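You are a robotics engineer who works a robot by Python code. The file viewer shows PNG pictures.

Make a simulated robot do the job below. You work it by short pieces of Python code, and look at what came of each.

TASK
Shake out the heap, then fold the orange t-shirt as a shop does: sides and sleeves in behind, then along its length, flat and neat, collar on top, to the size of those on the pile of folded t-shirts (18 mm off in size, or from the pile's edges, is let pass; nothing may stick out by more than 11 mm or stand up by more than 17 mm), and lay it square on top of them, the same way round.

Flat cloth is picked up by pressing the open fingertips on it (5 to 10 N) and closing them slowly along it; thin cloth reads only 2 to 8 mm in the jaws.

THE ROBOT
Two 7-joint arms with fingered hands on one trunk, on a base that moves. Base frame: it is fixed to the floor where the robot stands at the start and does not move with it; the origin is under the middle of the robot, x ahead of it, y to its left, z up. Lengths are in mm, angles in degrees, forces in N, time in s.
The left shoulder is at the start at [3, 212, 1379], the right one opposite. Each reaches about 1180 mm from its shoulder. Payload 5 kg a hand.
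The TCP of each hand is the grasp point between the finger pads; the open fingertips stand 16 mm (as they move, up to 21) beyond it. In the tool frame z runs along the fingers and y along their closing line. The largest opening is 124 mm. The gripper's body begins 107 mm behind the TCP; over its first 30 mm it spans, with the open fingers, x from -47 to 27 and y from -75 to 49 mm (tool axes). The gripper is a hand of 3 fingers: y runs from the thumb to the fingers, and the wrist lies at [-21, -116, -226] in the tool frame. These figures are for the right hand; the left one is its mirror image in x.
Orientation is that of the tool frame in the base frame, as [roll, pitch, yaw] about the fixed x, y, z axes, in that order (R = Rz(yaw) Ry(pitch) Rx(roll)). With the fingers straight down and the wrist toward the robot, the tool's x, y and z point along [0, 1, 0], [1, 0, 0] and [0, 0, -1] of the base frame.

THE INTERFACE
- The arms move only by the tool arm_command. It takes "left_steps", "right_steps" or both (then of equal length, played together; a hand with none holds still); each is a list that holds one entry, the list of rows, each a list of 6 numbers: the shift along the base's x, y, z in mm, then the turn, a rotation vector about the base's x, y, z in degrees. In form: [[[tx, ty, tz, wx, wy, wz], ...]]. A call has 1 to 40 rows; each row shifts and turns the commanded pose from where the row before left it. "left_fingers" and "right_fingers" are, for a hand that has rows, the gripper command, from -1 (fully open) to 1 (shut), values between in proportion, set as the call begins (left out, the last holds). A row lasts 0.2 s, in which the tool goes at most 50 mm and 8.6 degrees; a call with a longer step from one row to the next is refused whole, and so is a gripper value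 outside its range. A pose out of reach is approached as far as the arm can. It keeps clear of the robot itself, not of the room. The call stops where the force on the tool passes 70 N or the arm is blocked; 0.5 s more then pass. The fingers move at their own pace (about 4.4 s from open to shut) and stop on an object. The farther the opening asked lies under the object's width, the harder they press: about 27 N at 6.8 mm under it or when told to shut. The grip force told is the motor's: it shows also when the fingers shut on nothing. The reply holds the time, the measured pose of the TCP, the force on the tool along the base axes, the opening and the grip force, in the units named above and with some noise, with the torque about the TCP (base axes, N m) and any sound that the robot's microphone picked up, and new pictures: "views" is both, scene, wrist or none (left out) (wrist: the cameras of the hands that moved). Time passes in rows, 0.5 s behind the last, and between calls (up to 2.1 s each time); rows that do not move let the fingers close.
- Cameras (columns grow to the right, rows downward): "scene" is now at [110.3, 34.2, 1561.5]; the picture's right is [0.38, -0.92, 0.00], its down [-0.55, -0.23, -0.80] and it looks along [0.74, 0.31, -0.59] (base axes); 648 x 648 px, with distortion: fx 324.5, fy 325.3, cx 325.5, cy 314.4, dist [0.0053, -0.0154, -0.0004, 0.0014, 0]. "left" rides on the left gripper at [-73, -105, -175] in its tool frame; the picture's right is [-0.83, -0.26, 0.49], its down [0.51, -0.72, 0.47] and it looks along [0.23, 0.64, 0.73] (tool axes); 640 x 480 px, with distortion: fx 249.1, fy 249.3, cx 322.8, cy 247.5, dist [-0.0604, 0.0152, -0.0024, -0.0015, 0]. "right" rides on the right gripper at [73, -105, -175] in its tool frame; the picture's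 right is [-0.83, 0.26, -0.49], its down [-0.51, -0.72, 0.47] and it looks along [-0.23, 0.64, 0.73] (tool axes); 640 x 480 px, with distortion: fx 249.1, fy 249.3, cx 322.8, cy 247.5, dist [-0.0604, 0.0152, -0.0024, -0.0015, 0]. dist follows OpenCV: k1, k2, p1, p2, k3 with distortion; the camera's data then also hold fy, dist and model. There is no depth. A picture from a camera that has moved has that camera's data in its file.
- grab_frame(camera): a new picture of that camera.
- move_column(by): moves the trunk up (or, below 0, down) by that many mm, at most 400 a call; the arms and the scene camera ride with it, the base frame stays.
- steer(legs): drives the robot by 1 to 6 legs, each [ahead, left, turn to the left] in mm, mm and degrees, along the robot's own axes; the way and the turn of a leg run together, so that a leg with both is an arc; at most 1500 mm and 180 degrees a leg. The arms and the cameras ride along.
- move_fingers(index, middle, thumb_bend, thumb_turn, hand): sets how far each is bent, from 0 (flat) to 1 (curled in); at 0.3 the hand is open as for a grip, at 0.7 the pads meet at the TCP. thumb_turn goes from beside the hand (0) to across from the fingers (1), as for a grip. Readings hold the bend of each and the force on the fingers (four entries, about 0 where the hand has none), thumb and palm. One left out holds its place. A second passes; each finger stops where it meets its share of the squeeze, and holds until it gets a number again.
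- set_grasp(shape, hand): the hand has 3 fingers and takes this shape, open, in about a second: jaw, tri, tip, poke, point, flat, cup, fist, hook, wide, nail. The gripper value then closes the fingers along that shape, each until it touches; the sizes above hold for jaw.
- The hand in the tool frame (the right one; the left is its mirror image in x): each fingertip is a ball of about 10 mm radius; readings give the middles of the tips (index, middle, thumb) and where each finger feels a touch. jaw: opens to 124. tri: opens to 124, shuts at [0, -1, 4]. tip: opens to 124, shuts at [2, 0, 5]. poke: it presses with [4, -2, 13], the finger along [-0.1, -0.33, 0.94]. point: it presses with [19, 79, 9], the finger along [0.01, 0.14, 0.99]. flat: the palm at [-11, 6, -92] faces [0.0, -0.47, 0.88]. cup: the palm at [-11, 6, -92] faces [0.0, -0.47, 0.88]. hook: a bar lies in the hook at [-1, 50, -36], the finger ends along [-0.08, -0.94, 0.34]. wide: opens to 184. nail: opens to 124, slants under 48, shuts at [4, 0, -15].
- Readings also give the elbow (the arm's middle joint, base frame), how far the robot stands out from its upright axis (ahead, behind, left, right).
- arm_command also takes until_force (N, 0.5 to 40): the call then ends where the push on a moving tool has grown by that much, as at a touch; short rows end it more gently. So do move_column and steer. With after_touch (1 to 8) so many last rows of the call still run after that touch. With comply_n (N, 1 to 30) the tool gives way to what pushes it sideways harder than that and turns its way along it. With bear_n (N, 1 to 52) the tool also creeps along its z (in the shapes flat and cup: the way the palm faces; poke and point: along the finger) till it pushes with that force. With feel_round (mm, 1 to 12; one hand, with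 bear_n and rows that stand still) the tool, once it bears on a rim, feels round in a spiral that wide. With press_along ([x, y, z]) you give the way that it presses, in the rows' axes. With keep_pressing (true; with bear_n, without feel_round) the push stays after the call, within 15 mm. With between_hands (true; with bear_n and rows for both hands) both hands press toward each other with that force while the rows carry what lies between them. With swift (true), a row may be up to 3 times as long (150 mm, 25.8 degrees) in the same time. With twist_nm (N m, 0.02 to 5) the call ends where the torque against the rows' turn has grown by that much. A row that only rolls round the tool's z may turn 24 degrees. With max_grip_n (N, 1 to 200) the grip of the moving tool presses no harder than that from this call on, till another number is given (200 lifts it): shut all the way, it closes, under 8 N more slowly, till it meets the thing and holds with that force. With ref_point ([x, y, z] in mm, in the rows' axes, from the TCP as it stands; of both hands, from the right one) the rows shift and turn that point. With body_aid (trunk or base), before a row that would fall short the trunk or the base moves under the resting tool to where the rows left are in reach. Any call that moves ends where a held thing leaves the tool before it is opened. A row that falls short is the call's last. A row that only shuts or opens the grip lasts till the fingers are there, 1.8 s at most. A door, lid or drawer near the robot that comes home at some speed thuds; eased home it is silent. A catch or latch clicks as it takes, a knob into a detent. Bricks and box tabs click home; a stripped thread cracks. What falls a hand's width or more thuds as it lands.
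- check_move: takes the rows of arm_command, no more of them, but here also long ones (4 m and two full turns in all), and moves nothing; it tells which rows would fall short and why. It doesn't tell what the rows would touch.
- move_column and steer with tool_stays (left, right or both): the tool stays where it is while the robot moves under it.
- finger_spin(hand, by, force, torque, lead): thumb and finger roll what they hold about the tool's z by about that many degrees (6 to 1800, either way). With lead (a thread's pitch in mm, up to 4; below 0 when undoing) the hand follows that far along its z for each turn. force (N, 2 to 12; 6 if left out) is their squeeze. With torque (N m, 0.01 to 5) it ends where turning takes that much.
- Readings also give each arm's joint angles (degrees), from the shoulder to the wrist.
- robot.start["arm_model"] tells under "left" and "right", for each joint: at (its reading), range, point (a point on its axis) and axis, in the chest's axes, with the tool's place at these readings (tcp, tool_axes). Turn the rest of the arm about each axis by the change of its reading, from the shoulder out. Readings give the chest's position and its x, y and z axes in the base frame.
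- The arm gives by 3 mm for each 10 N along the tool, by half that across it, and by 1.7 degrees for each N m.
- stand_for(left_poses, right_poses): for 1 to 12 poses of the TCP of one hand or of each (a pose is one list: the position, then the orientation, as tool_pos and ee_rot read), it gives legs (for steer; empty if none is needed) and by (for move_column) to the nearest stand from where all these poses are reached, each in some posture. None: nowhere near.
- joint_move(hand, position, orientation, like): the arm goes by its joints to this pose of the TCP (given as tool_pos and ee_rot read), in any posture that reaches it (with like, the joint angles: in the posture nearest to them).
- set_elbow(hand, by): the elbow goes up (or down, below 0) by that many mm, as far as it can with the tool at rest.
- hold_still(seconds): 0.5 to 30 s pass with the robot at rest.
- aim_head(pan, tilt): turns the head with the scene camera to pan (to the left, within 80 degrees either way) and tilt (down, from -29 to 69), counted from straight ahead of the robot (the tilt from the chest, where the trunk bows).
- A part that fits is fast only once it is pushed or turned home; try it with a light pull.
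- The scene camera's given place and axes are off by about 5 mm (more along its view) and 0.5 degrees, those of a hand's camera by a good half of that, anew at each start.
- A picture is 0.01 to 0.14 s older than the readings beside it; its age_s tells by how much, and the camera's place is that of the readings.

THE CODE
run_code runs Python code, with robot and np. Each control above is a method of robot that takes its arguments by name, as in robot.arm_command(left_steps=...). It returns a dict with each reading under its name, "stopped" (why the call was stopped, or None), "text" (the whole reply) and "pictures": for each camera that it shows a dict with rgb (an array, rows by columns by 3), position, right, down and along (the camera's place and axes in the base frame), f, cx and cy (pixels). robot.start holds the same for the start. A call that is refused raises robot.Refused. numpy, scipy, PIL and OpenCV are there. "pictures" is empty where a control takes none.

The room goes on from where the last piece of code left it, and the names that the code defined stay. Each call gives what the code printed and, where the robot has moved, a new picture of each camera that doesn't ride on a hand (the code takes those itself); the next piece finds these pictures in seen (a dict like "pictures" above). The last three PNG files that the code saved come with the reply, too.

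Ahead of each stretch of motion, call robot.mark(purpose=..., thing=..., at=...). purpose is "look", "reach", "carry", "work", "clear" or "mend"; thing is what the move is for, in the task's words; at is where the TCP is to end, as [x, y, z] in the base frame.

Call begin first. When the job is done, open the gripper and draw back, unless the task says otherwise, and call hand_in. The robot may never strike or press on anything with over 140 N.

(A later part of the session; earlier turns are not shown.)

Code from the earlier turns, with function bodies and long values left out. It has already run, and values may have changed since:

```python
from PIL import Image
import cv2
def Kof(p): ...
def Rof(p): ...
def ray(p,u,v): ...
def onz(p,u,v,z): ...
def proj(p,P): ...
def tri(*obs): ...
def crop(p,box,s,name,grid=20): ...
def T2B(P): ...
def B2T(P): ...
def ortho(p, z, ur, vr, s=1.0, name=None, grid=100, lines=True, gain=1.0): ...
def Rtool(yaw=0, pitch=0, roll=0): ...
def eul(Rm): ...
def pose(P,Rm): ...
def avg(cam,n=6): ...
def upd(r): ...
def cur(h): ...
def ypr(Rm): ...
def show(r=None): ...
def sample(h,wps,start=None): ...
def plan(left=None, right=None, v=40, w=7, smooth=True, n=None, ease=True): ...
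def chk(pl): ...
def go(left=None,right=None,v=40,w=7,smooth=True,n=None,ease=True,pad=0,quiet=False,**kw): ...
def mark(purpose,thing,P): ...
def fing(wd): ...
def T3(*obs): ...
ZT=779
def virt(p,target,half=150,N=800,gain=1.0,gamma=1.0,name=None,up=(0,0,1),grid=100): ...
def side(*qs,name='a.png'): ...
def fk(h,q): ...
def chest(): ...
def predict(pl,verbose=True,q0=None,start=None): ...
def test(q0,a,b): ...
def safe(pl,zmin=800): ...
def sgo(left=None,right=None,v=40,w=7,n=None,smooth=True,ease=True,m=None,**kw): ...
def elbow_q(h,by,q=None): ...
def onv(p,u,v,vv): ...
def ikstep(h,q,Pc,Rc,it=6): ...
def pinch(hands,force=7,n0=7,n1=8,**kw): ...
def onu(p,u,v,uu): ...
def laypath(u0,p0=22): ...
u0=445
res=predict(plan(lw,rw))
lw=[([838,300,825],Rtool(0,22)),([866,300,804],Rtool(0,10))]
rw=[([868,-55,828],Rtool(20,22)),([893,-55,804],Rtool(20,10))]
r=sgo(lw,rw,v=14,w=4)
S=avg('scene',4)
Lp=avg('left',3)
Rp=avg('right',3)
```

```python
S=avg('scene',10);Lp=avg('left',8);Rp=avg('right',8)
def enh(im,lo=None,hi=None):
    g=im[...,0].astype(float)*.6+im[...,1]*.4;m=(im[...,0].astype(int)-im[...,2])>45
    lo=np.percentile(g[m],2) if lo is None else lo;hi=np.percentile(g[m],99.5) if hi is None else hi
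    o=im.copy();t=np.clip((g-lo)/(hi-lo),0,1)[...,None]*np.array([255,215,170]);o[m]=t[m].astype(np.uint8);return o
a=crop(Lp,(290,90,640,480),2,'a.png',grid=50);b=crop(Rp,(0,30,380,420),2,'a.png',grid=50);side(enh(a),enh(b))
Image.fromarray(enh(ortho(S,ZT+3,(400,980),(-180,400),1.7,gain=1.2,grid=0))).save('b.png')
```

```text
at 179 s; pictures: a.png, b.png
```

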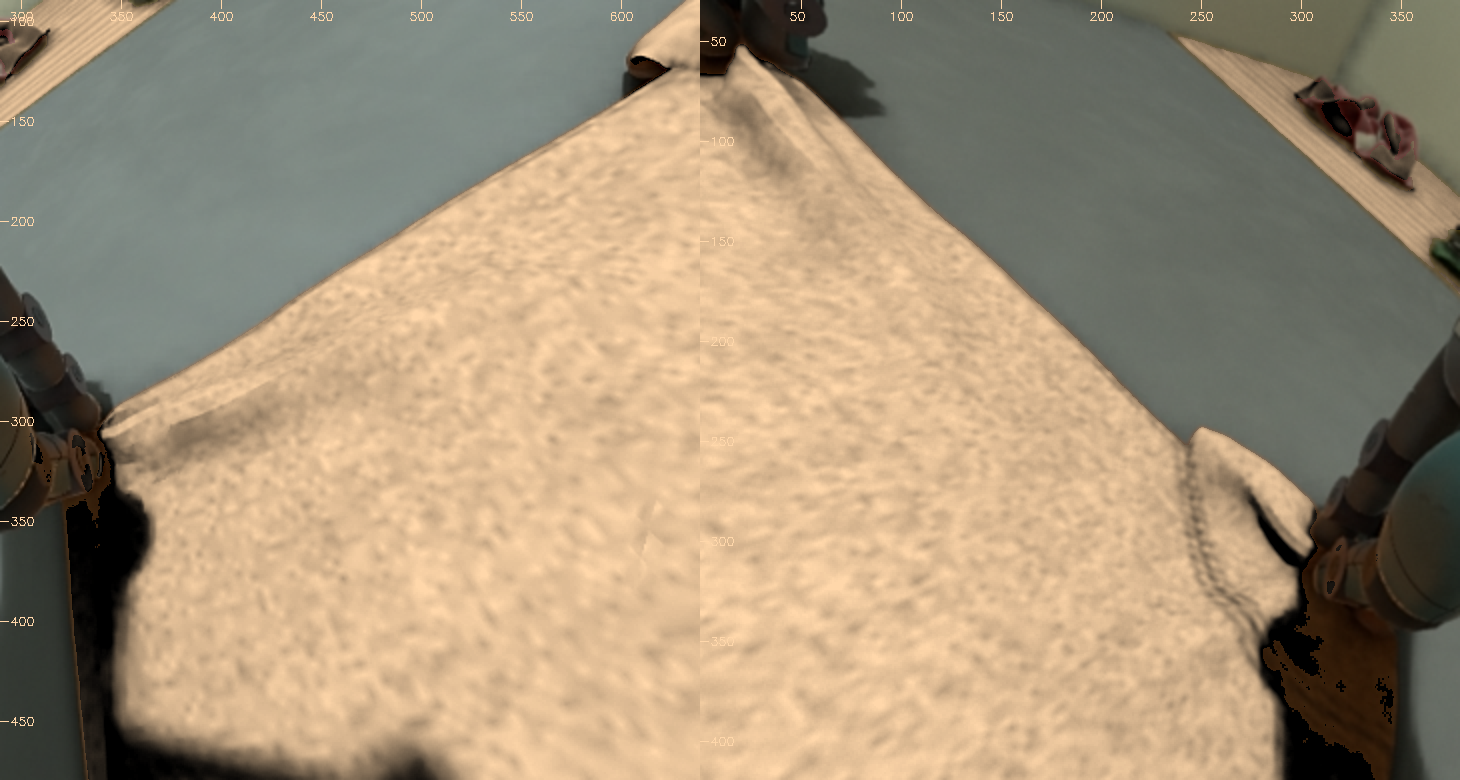

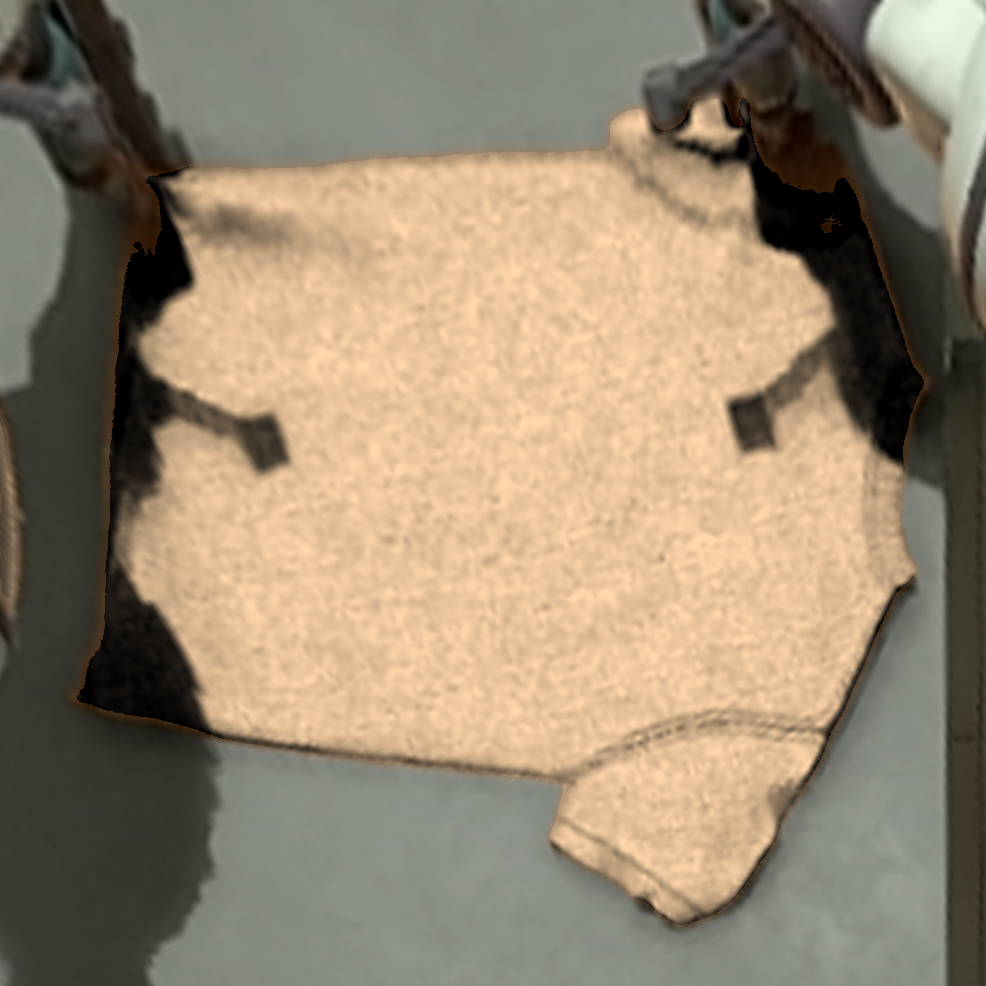

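```python
mark('work','smooth out the far sleeve',[860,-52,885])
r=robot.arm_command(left_steps=[[[0,0,-1,0,0,0]]*3+[[0]*6]*3],left_fingers=fing(30));upd(r)
lw=[([868,302,850],Rtool(0,6)),([900,310,930],Rtool(-15,5))]
rw=[([880,-54,845],Rtool(22,20)),([858,-52,890],Rtool(24,32))]
r=sgo(lw,rw,v=18,w=4,pad=1)
S=avg('scene',4);Lp=avg('left',4);Rp=avg('right',2)
VL=virt(Lp,[880,-30,830],130,gain=1.2,gamma=.8);side(VL,ortho(S,ZT+3,(420,1020),(-200,400),4/3,gain=1.2))
Image.fromarray(np.hstack([Lp['rgb'],Rp['rgb']])).save('b.png')
```

```text
left pred vmax 450 zmin 915 err 0.0 elbow [ 337.  332. 1085.] q [ 43.  36. -14.  69.  50. -61. -18.]
right pred vmax -66 zmin 911 err 0.0 elbow [ 350. -468. 1003.] q [ 40.  16. -51.  86.  -4. -35.  42.]
stopped: None
left P [898.9 310.6 930.1] ypr [-14.8   5.2  -0.1] F [ 0.4 -0.1 -0.3] w 27.7 g 0.0 elbow [ 336.  332. 1084.] q [ 43.  36. -14.  69.  50. -61. -18.]
right P [857.7 -52.  890. ] ypr [24.1 31.7 -0.5] F [-0.3  0.1 -0.3] w 0.0 g 13.8 elbow [ 350. -468. 1003.] q [ 40.  16. -51.  86.  -4. -36.  42.]
t 183.1 base [  74. -149.] 0.0 out [900.0, 260.0, 600.0, 410.0] chest [  53. -150. 1382.]
at 183 s; pictures: scene, a.png, b.png
```

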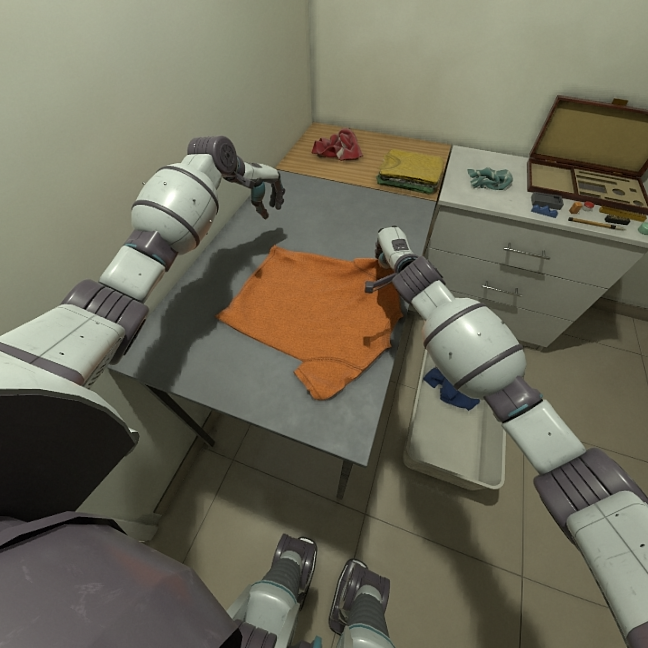

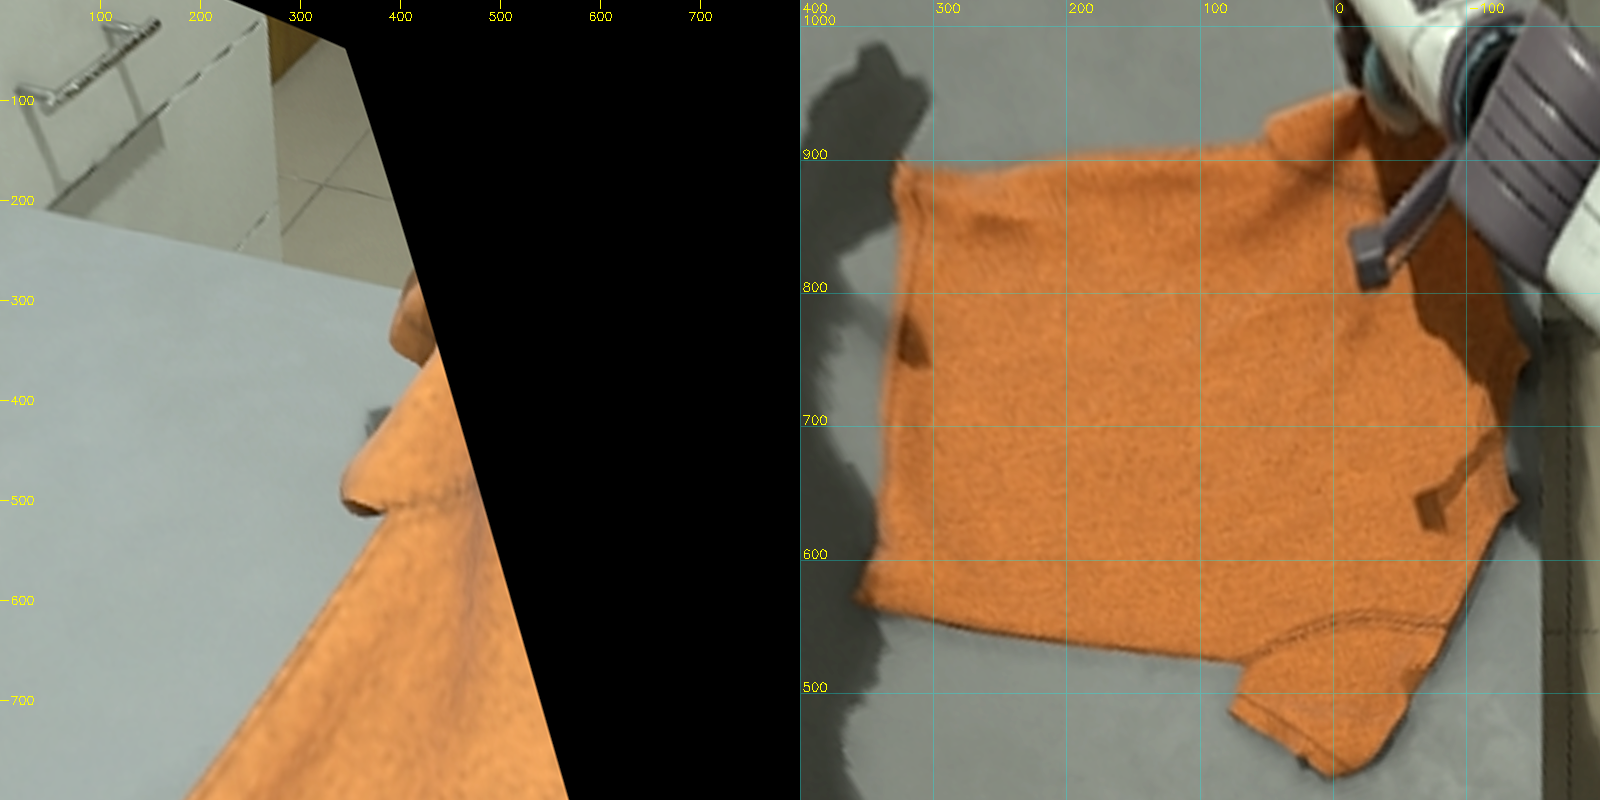

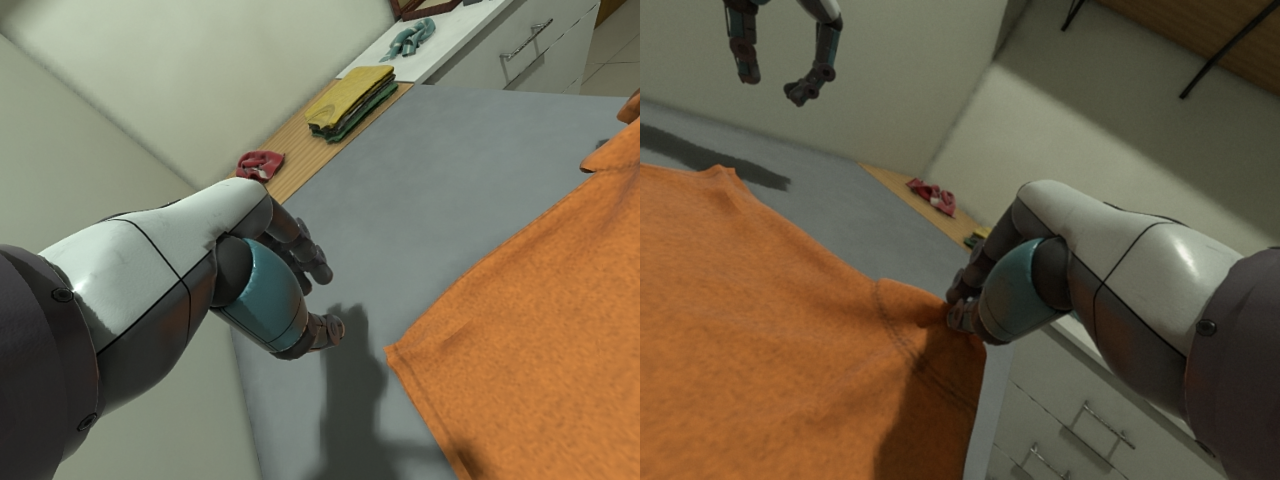

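```python
rw=[([850,-54,855],Rtool(26,30)),([820,-64,822],Rtool(28,24)),([785,-76,808],Rtool(28,15))]
lw=[([895,290,930],Rtool(-25,5)),([890,275,930],Rtool(-32,5)),([885,260,930],Rtool(-38,5))]
r=sgo(lw,rw,v=14,w=4,pad=1)
S=avg('scene',4);Lp=avg('left',4);Rp=avg('right',2)
VL=virt(Lp,[830,-30,800],130,gain=1.3,gamma=.8);side(VL,ortho(S,ZT+3,(420,1020),(-200,400),4/3,gain=1.2))
```

```text
left pred vmax 451 zmin 1009 err 0.0 elbow [ 353.  325. 1093.] q [ 46.  35. -16.  66.  65. -68. -43.]
right pred vmax -95 zmin 892 err 0.0 elbow [ 356. -511. 1022.] q [ 43.  22. -60.  88.  14. -44.  36.]
stopped: None
left P [885.8 259.8 929.9] ypr [-38.2   4.7   0.3] F [ 0.5 -0.1  0. ] w 27.7 g 0.0 elbow [ 355.  324. 1094.] q [ 46.  35. -16.  65.  64. -68. -43.]
right P [785.3 -75.8 807.2] ypr [27.8 15.1  0.5] F [0.3 0.6 0.4] w 0.0 g 14.3 elbow [ 355. -510. 1021.] q [ 42.  22. -60.  88.  14. -44.  36.]
t 186.0 base [  74. -149.] 0.0 out [890.0, 260.0, 600.0, 450.0] chest [  53. -150. 1382.]
at 186 s; pictures: scene, a.png
```

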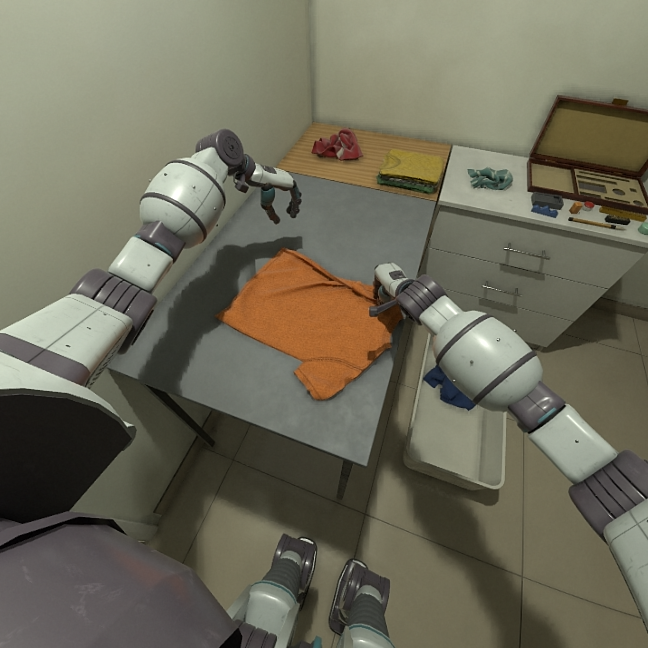

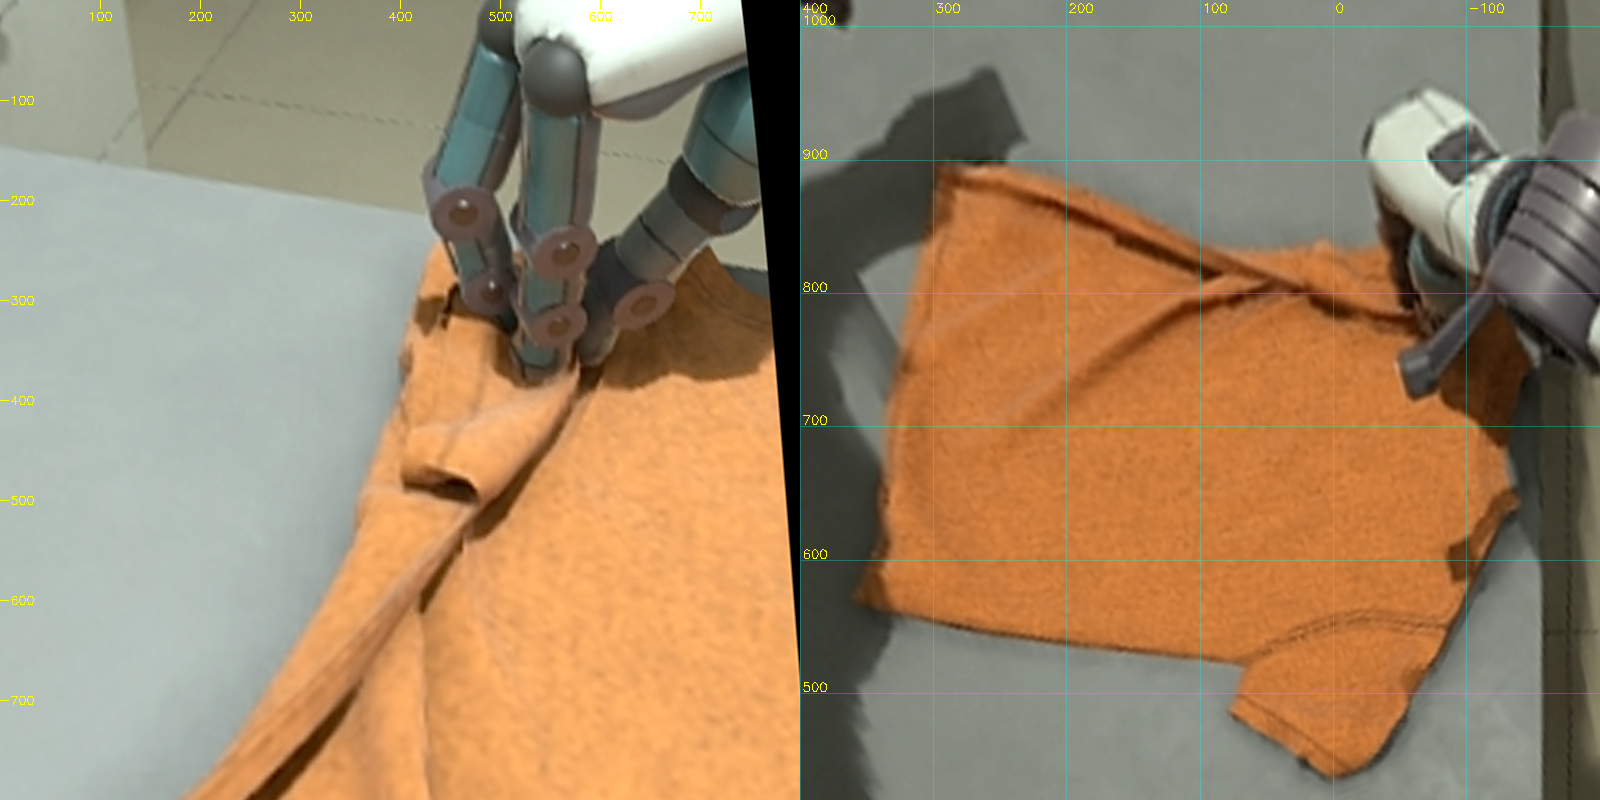

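```python
rw=[([835,-62,811],Rtool(26,15)),([893,-48,805],Rtool(24,12))]
r=sgo(None,rw,v=14,w=4,pad=1)
S=avg('scene',4);Lp=avg('left',4)
VL=virt(Lp,[890,-10,800],130,gain=1.3,gamma=.8);side(VL,ortho(S,ZT+3,(420,1020),(-200,400),4/3,gain=1.2))
```

```text
right pred vmax -67 zmin 905 err 0.0 elbow [ 425. -422. 1060.] q [ 52.  11. -61.  65.  20. -41.  32.]
stopped: None
left P [885.8 259.8 930. ] ypr [-38.2   4.7   0.3] F [ 0.5 -0.1  0.2] w 27.7 g 0.1 elbow [ 355.  324. 1094.] q [ 46.  35. -16.  65.  64. -68. -43.]
right P [892.6 -47.9 806.4] ypr [24.  12.2 -0.2] F [-0.3  0.1  0.3] w 0.0 g 14.1 elbow [ 424. -422. 1060.] q [ 52.  11. -61.  66.  20. -41.  32.]
t 188.4 base [  74. -149.] 0.0 out [890.0, 260.0, 600.0, 370.0] chest [  53. -150. 1382.]
at 188 s; pictures: scene, a.png
```

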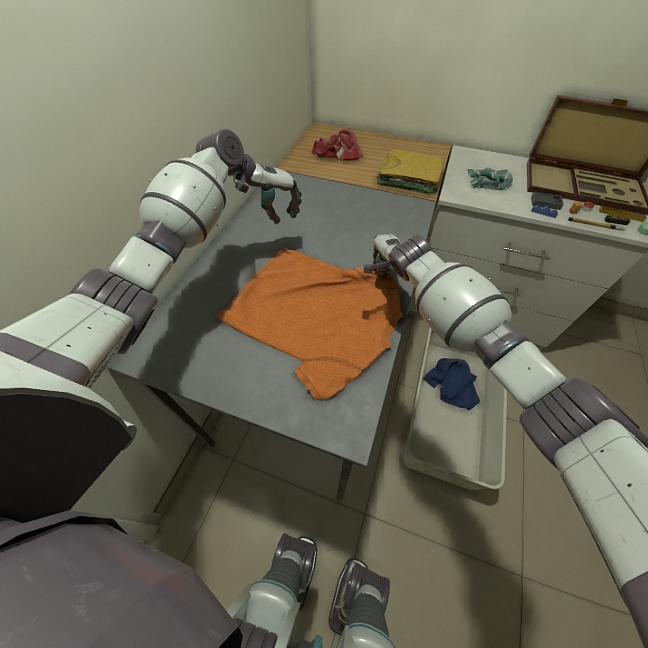

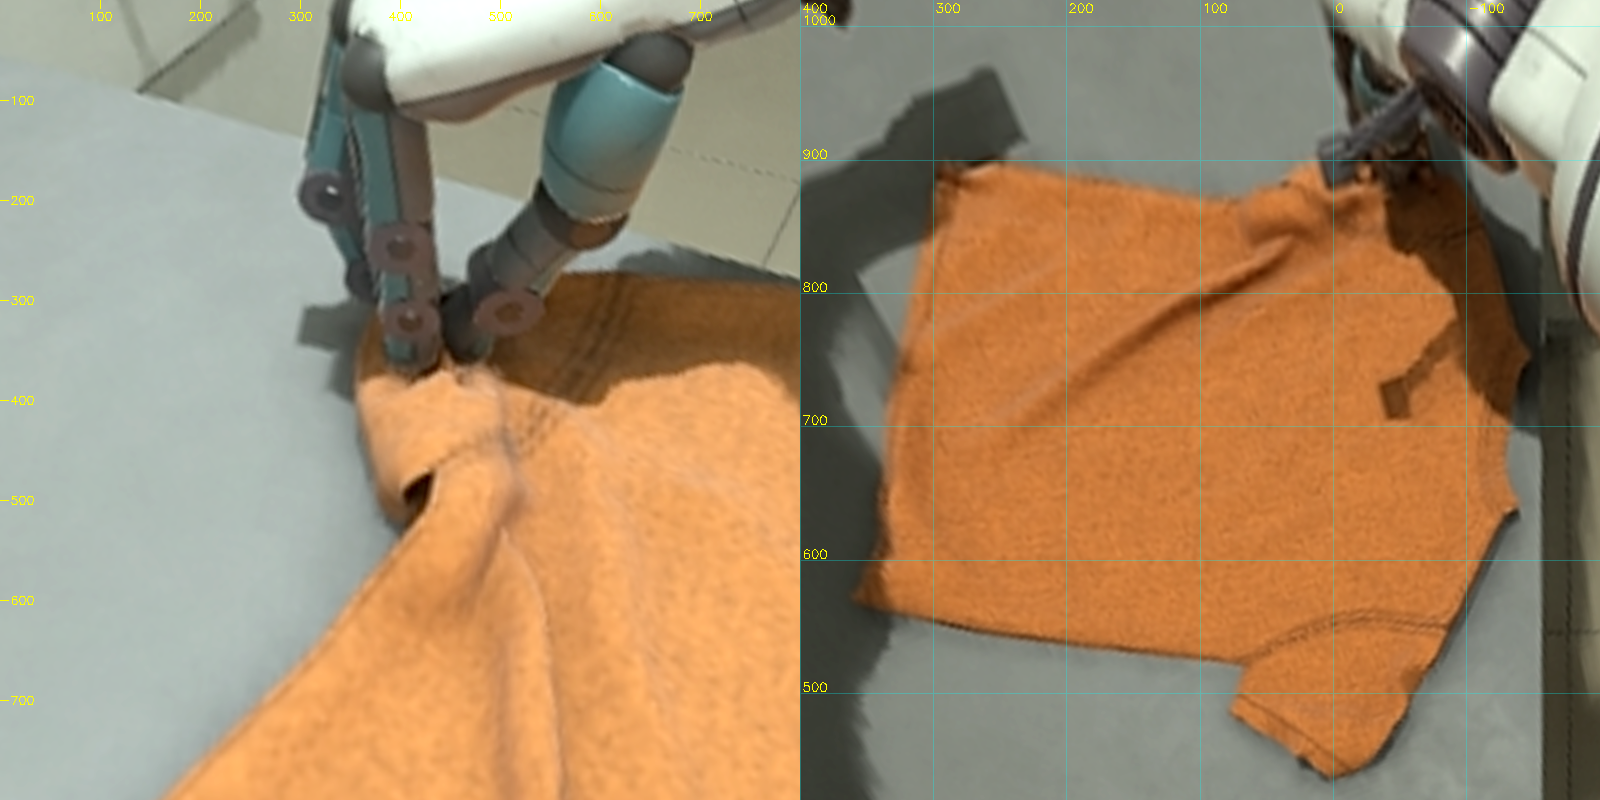

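```python
r=sgo([([868,280,850],Rtool(8,0))],None,v=25,w=6,left_fingers=fing(29),pad=1,m=('reach','far hem corner of the orange t-shirt',[868,275,797]))
Lp=avg('left',6);S=avg('scene',4)
side(ortho(Lp,ZT+5,(780,960),(180,360),4.5,gain=1.3,grid=20),crop(Lp,(280,230,460,410),4,'b.png',grid=20).repeat(9,0)[::8].repeat(9,1)[:,::8])
```

```text
left pred vmax 442 zmin 958 err 0.0 elbow [ 309.  298. 1036.] q [ 36.  31. -15.  75.  26. -63.  14.]
stopped: None
left P [867.8 280.1 849.4] ypr [ 8.   0.1 -0.3] F [ 0.3 -0.1 -0.1] w 27.6 g 0.1 elbow [ 309.  297. 1035.] q [ 36.  30. -14.  74.  26. -63.  13.]
right P [892.5 -47.9 806. ] ypr [24.  12.2 -0.2] F [-0.   0.2  0.3] w 0.0 g 14.1 elbow [ 424. -422. 1060.] q [ 52.  11. -61.  66.  20. -41.  32.]
t 191.1 base [  74. -149.] 0.0 out [870.0, 260.0, 540.0, 370.0] chest [  53. -150. 1382.]
at 191 s; pictures: scene, b.png, a.png
```

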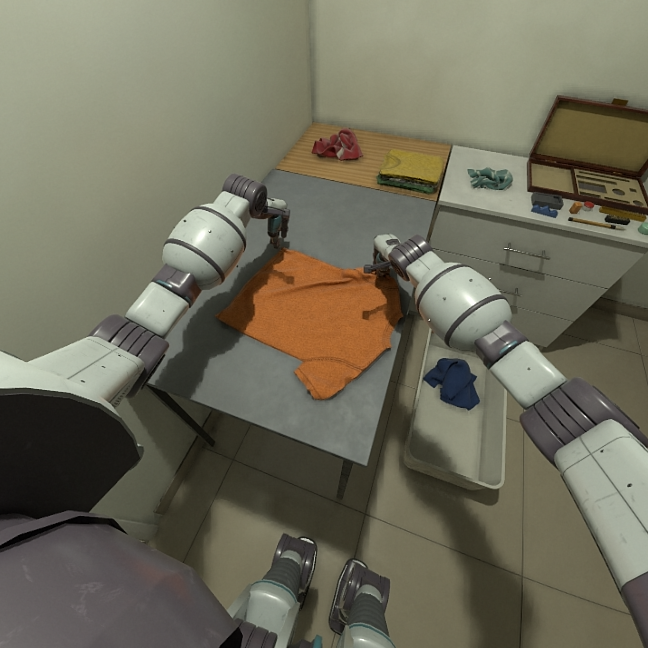

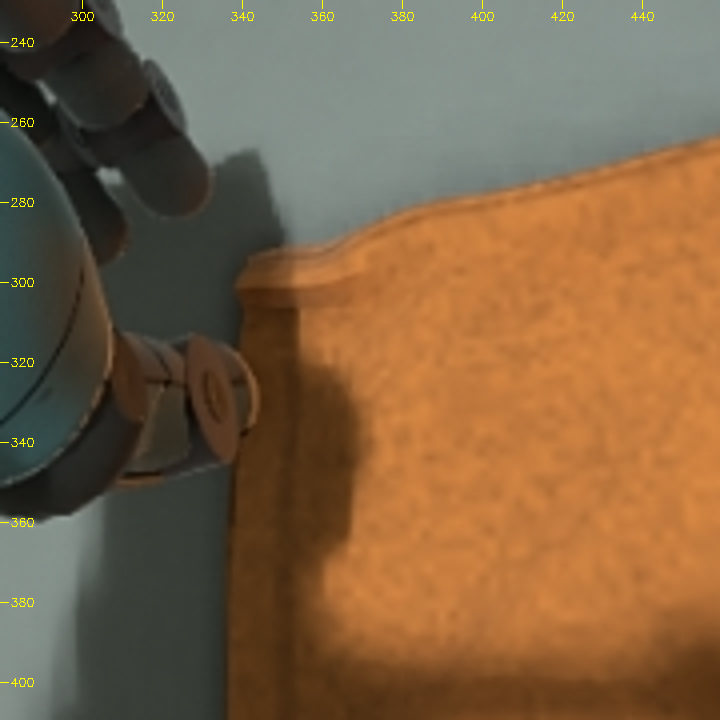

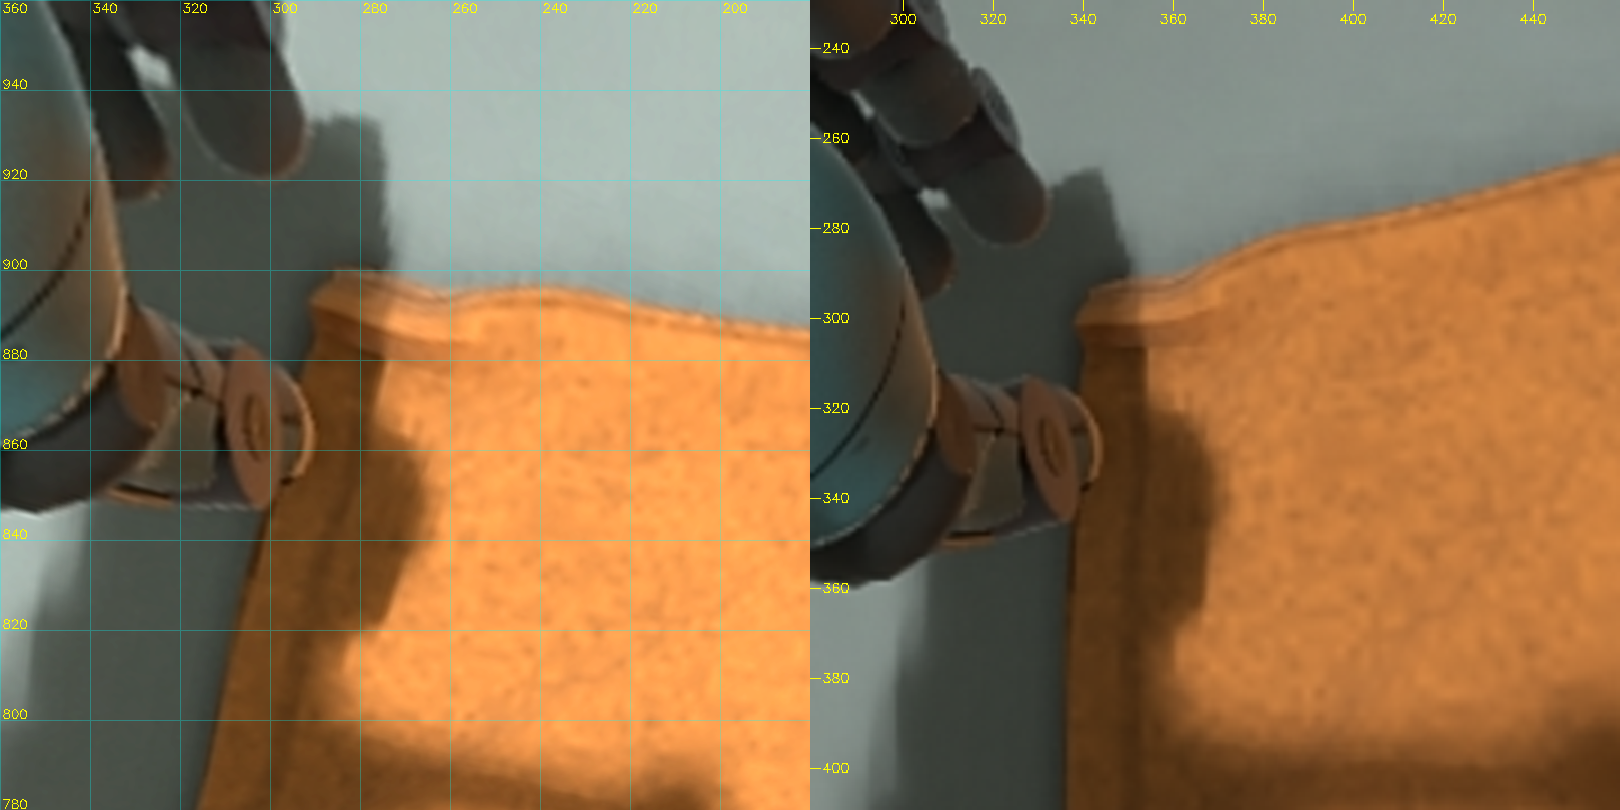

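```python
r=sgo([([872,270,804],Rtool(-6,0))],None,v=18,w=4,quiet=True)
pinch(('left',),n0=6,n1=6)
P,_=cur('left')
r=sgo([([P[0],P[1]+8,809],Rtool(-4,2)),([880,309,809],Rtool(2,5))],None,v=10,w=3,pad=1,m=('work','smooth the orange t-shirt',[880,309,806]))
S=avg('scene',6);Lp=avg('left',3);Rp=avg('right',3)
ortho(S,ZT+3,(400,980),(-180,400),1.7,'a.png',gain=1.2,grid=50);Image.fromarray(np.hstack([Lp['rgb'],Rp['rgb']])).save('b.png')
```

```text
left pred vmax 399 zmin 931 err 0.0 elbow [ 316.  297. 1040.] q [ 37.  31. -17.  67.  38. -56.  -5.]
stopped: None
left P [872.4 269.7 796.3] ypr [-5.6 -0.1  0.1] F [-0.8  0.5  7.3] w 31.7 g 3.8 elbow [ 318.  293. 1039.] q [ 37.  30. -17.  66.  37. -55.  -5.]
right P [892.2 -47.8 805.5] ypr [24.1 12.2 -0.1] F [-0.1  0.1  0.4] w 0.0 g 13.8 elbow [ 424. -422. 1059.] q [ 52.  11. -61.  65.  20. -41.  32.]
t 194.5 base [  74. -149.] 0.0 out [880.0, 260.0, 530.0, 370.0] chest [  52. -151. 1382.]
stopped: None
left P [873.  269.5 794.8] ypr [-5.6  0.2  0.1] F [1.6 0.2 9.2] w 12.5 g 13.7 elbow [ 317.  292. 1038.] q [ 37.  30. -17.  66.  37. -54.  -5.]
right P [892.2 -48.1 806. ] ypr [24.1 12.2 -0.1] F [-0.3  0.2  0.4] w 0.0 g 13.8 elbow [ 424. -422. 1060.] q [ 52.  11. -61.  65.  20. -41.  32.]
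t 196.2 base [  74. -149.] 0.0 out [870.0, 260.0, 530.0, 370.0] chest [  52. -151. 1382.]
left [[-9.3, 11.1, 4.0], [14.8, 13.2, 3.0], [-3.0, -8.6, 0.9]]
left pred vmax 413 zmin 925 err 0.0 elbow [ 302.  300. 1034.] q [ 35.  31. -14.  67.  32. -50.   2.]
stopped: None
left P [880.2 309.5 806.8] ypr [ 1.5  5.2 -0.1] F [ 0.2 -0.6  0. ] w 10.3 g 13.6 elbow [ 302.  301. 1033.] q [ 35.  31. -14.  67.  33. -50.   1.]
right P [894.1 -47.6 809.1] ypr [24.1 12.3 -0.2] F [0.2 0.2 0.4] w 0.0 g 14.7 elbow [ 425. -423. 1061.] q [ 52.  11. -61.  66.  20. -41.  32.]
t 198.1 base [  74. -149.] 0.0 out [870.0, 260.0, 550.0, 370.0] chest [  53. -150. 1382.]
at 198 s; pictures: scene, a.png, b.png
```

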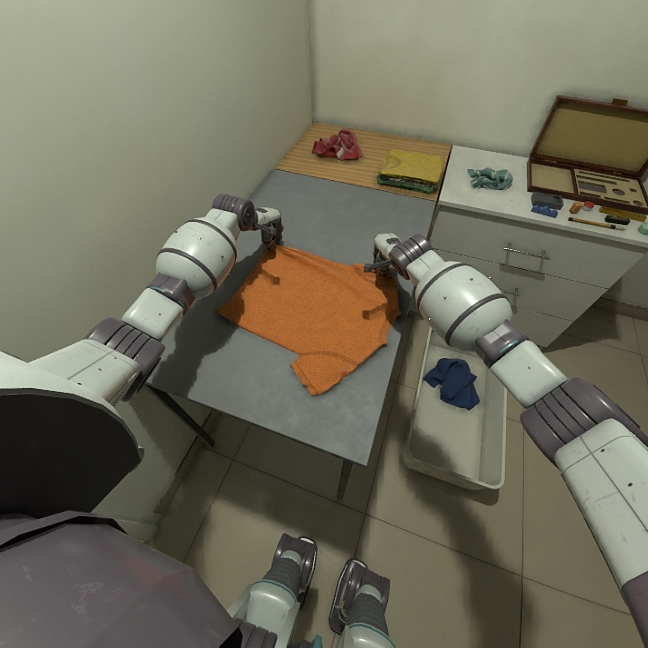

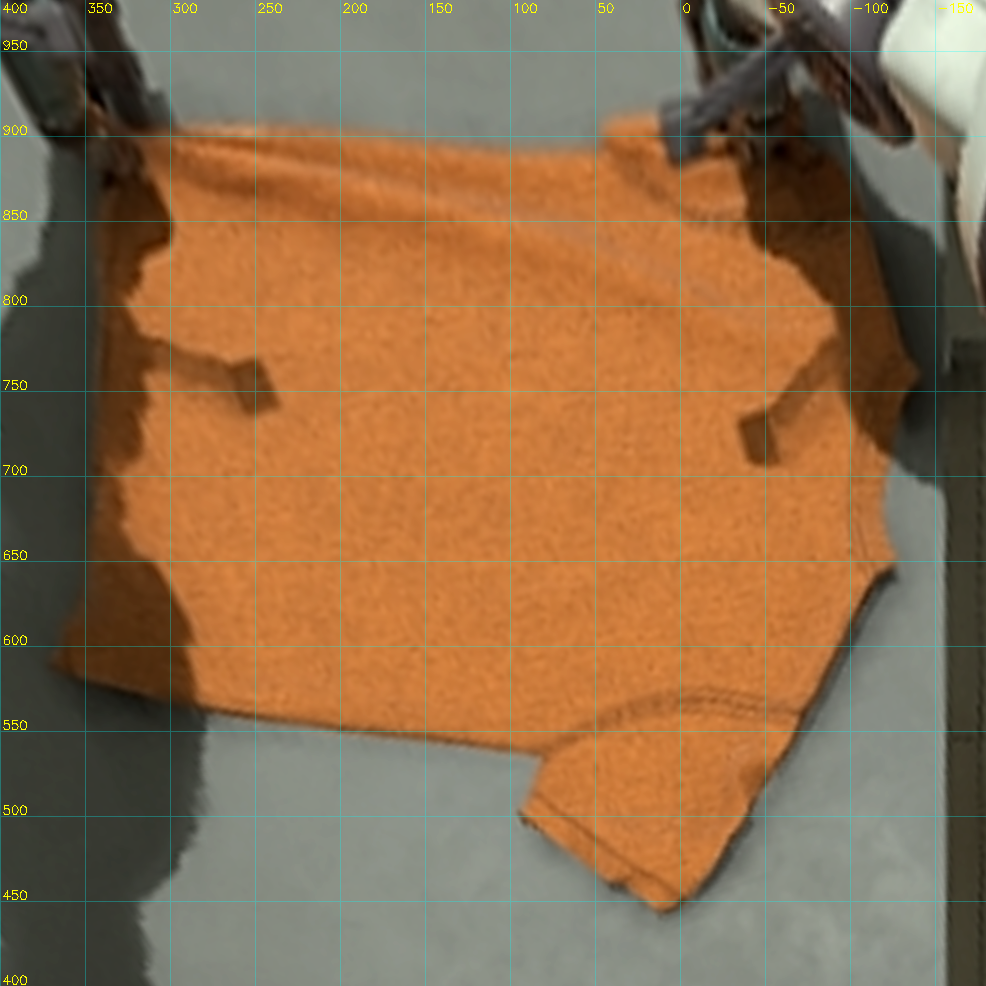

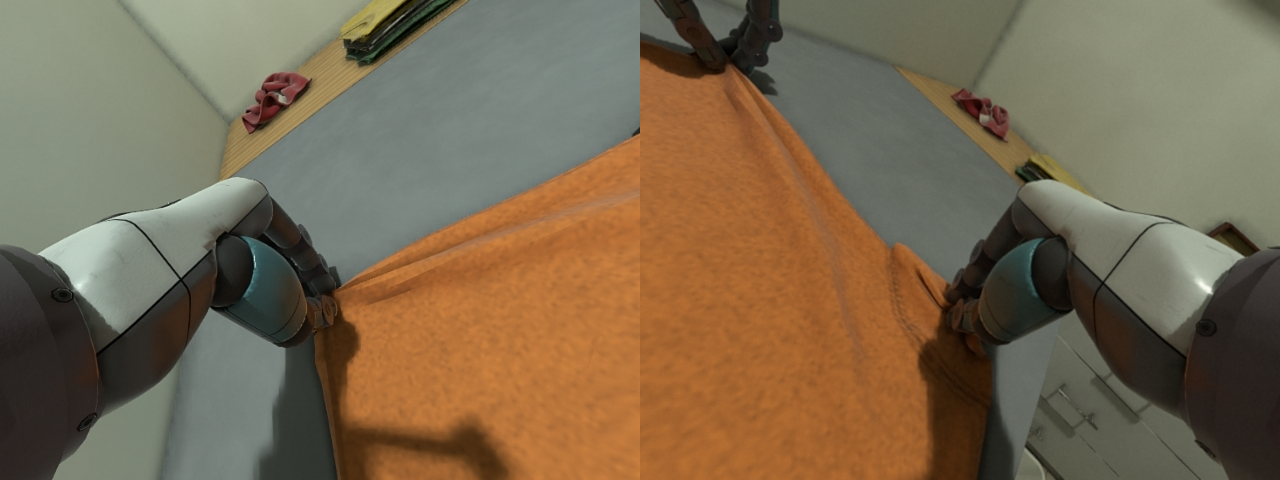

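```python
SC=np.array([700.5,-132.5]);SA=np.radians(5.9)
def SF(lat,ax,z): return [SC[0]+lat*np.cos(SA)+ax*np.sin(SA),SC[1]-lat*np.sin(SA)+ax*np.cos(SA),z]
def toSF(P):
    d=np.array(P[:2])-SC;return np.round([d[0]*np.cos(SA)-d[1]*np.sin(SA),d[0]*np.sin(SA)+d[1]*np.cos(SA)],1)
def sortho(p,z,lr=(-290,290),ar=(-40,540),s=1.7,name=None,gain=1.2,grid=50,marks=(-98,98)):
    H=int((lr[1]-lr[0])*s);W=int((ar[1]-ar[0])*s)
    Lg,Ag=np.meshgrid(lr[1]-(np.arange(H)+.5)/s,ar[1]-(np.arange(W)+.5)/s,indexing='ij')
    P=np.array(SF(Lg.ravel(),Ag.ravel(),np.full(Lg.size,z))).T
    uv=proj(p,T2B(P)).astype(np.float32)
    im=cv2.remap(p['rgb'],uv[:,0].reshape(H,W),uv[:,1].reshape(H,W),cv2.INTER_CUBIC);im=np.clip(im*float(gain),0,255).astype(np.uint8)
    ov=im.copy()
    Ls=range(int(np.ceil(lr[0]/grid))*grid,int(lr[1])+1,grid);As=range(int(np.ceil(ar[0]/grid))*grid,int(ar[1])+1,grid)
    for l in Ls: Y=int((lr[1]-l)*s);cv2.line(ov,(0,Y),(W,Y),(0,255,255),1)
    for a in As: X=int((ar[1]-a)*s);cv2.line(ov,(X,0),(X,H),(0,255,255),1)
    im=cv2.addWeighted(ov,.22,im,.78,0)
    for l in Ls: Y=int((lr[1]-l)*s);cv2.putText(im,str(l),(2,Y-2),0,.42,(255,255,0),1)
    for a in As: X=int((ar[1]-a)*s);cv2.putText(im,str(a),(X+2,12),0,.42,(255,255,0),1)
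    if name: Image.fromarray(im).save(name)
    return im
print(toSF(cur('left')[0]),toSF(cur('right')[0]))
aL=toSF(cur('left')[0])[1];aR=toSF(cur('right')[0])[1]
lw=[(SF(l,aL-1,z),Rtool(y,p)) for l,z,y,p in ((122,819,0,6),(98,825,-2,8),(80,820,-4,10),(70,810,-5,10))]
rw=[(SF(l,aR,z),Rtool(y,p)) for l,z,y,p in ((160,845,18,14),(98,868,8,16),(44,847,-4,16),(20,814,-12,14))]
r=sgo(lw,rw,v=16,w=4,pad=1,m=('work','fold the far side and sleeve in',rw[-1][0]))
S=avg('scene',6);Lp=avg('left',3);Rp=avg('right',3)
sortho(S,ZT+4,name='a.png');Image.fromarray(np.hstack([Lp['rgb'],Rp['rgb']])).save('b.png')
```

```text
[133.4 458.1] [183.8 104.4]
left pred vmax 445 zmin 914 err 0.0 elbow [ 223.  342. 1021.] q [ 24.  37. -11.  79.  41. -46.  -4.]
right pred vmax 47 zmin 885 err 0.0 elbow [ 310. -379.  964.] q [ 34.   6. -57.  89. -21. -80.  69.]
stopped: None
left P [815.8 314.7 807.4] ypr [-4.6  9.8  0.1] F [ 0.6 -0.4  0.5] w 10.3 g 14.3 elbow [ 222.  341. 1020.] q [ 24.  36. -11.  79.  40. -46.  -4.]
right P [733.  -31.3 818.6] ypr [-12.   14.2  -0.3] F [0.2 0.2 0.6] w 0.0 g 13.9 elbow [ 312. -376.  964.] q [ 34.   5. -56.  89. -22. -80.  69.]
t 202.7 base [  74. -149.] 0.0 out [800.0, 260.0, 580.0, 310.0] chest [  52. -151. 1382.]
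at 203 s; pictures: scene, a.png, b.png
```

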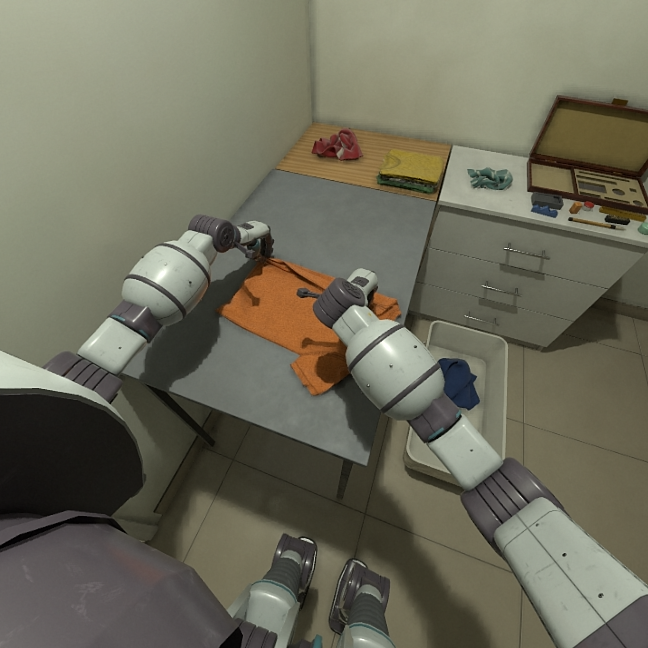

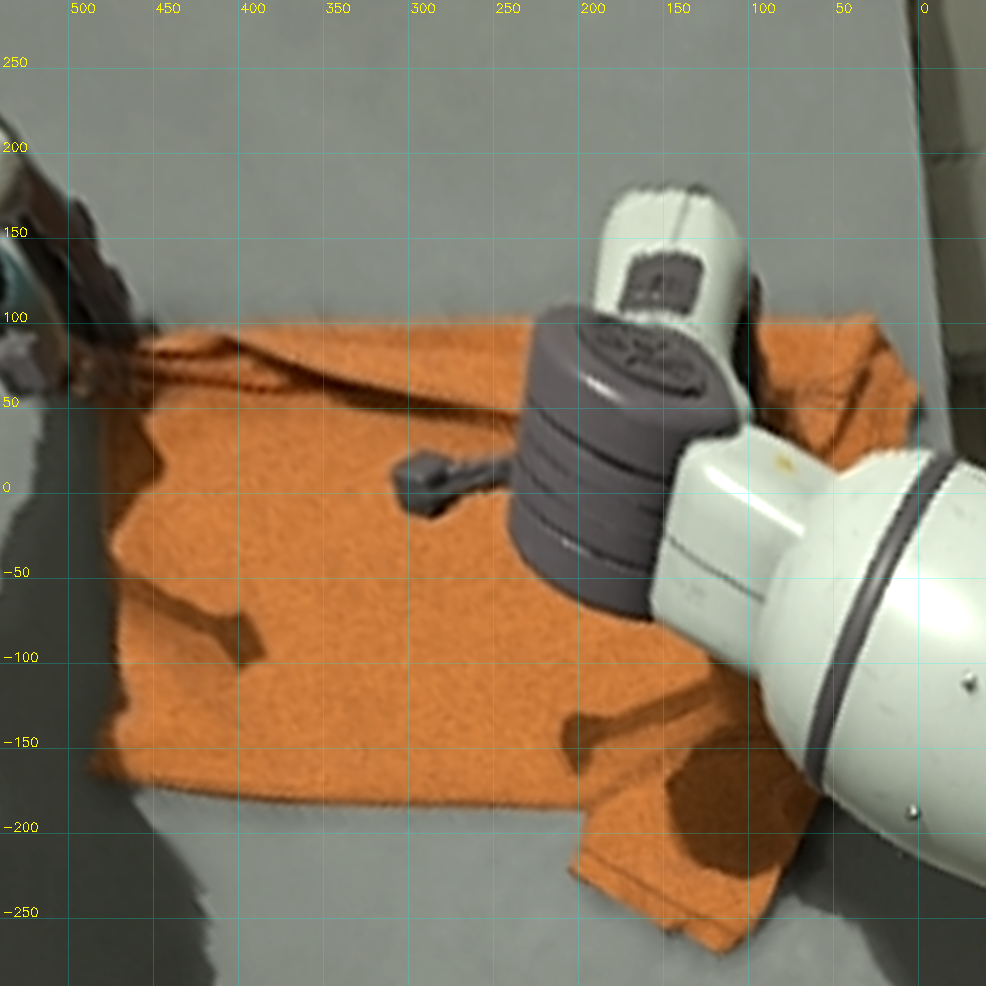

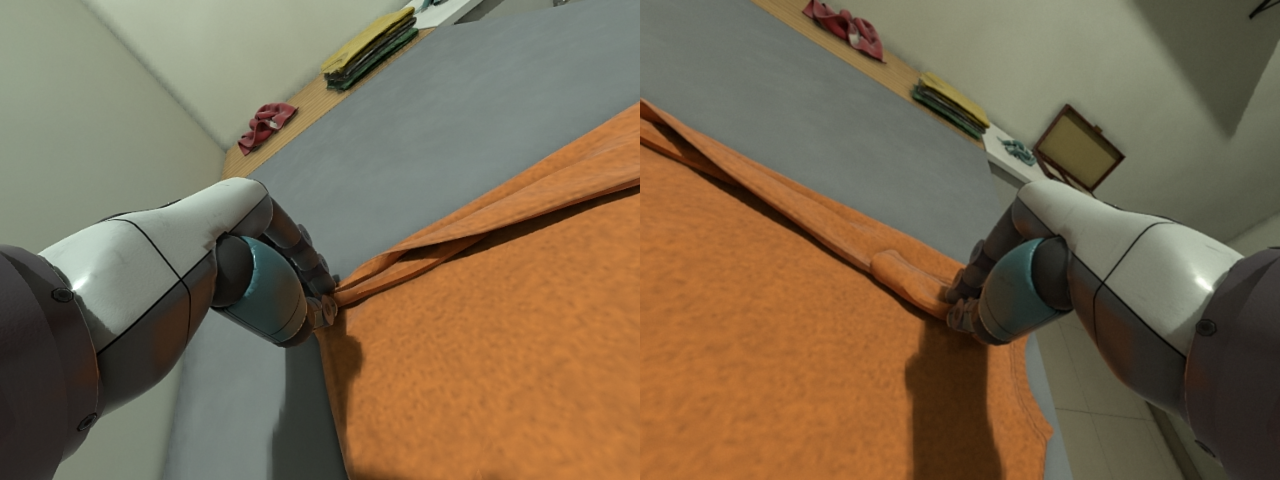

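```python
r=sgo([(SF(69,aL-1,808),None)],[(SF(17,aR,811),None)],n=2,quiet=True)
mark('clear','far side of the orange t-shirt',SF(0,470,920))
r=robot.arm_command(left_steps=[[[0,0,1,0,0,0]]*6],right_steps=[[[0,0,1,0,0,0]]*6],left_fingers=fing(34),right_fingers=fing(34));upd(r)
lw=[(SF(62,aL,850),Rtool(-5,8)),(SF(-40,500,930),Rtool(-10,5))]
rw=[(SF(14,aR,855),Rtool(-8,12)),(SF(-120,-40,950),Rtool(15,5))]
r=sgo(lw,rw,v=28,w=5,pad=1)
S=avg('scene',6);Lp=avg('left',4);Rp=avg('right',4)
sortho(S,ZT+6,name='a.png');Image.fromarray(np.hstack([Lp['rgb'],Rp['rgb']])).save('b.png')
```

```text
left pred vmax 444 zmin 913 err 0.0 elbow [ 223.  340. 1020.] q [ 24.  37. -11.  79.  41. -46.  -4.]
right pred vmax 49 zmin 882 err 0.0 elbow [ 307. -377.  962.] q [ 33.   5. -57.  89. -22. -80.  69.]
left pred vmax 523 zmin 926 err 0.0 elbow [ 144.  433. 1086.] q [ 13.  51.  -1.  97.  55. -59.  -4.]
right pred vmax 46 zmin 891 err 0.0 elbow [ 262. -580.  998.] q [ 30.  30. -49. 129.  11. -87.  44.]
too close left
NOT MOVED
at 205 s; pictures: scene, a.png, b.png
```

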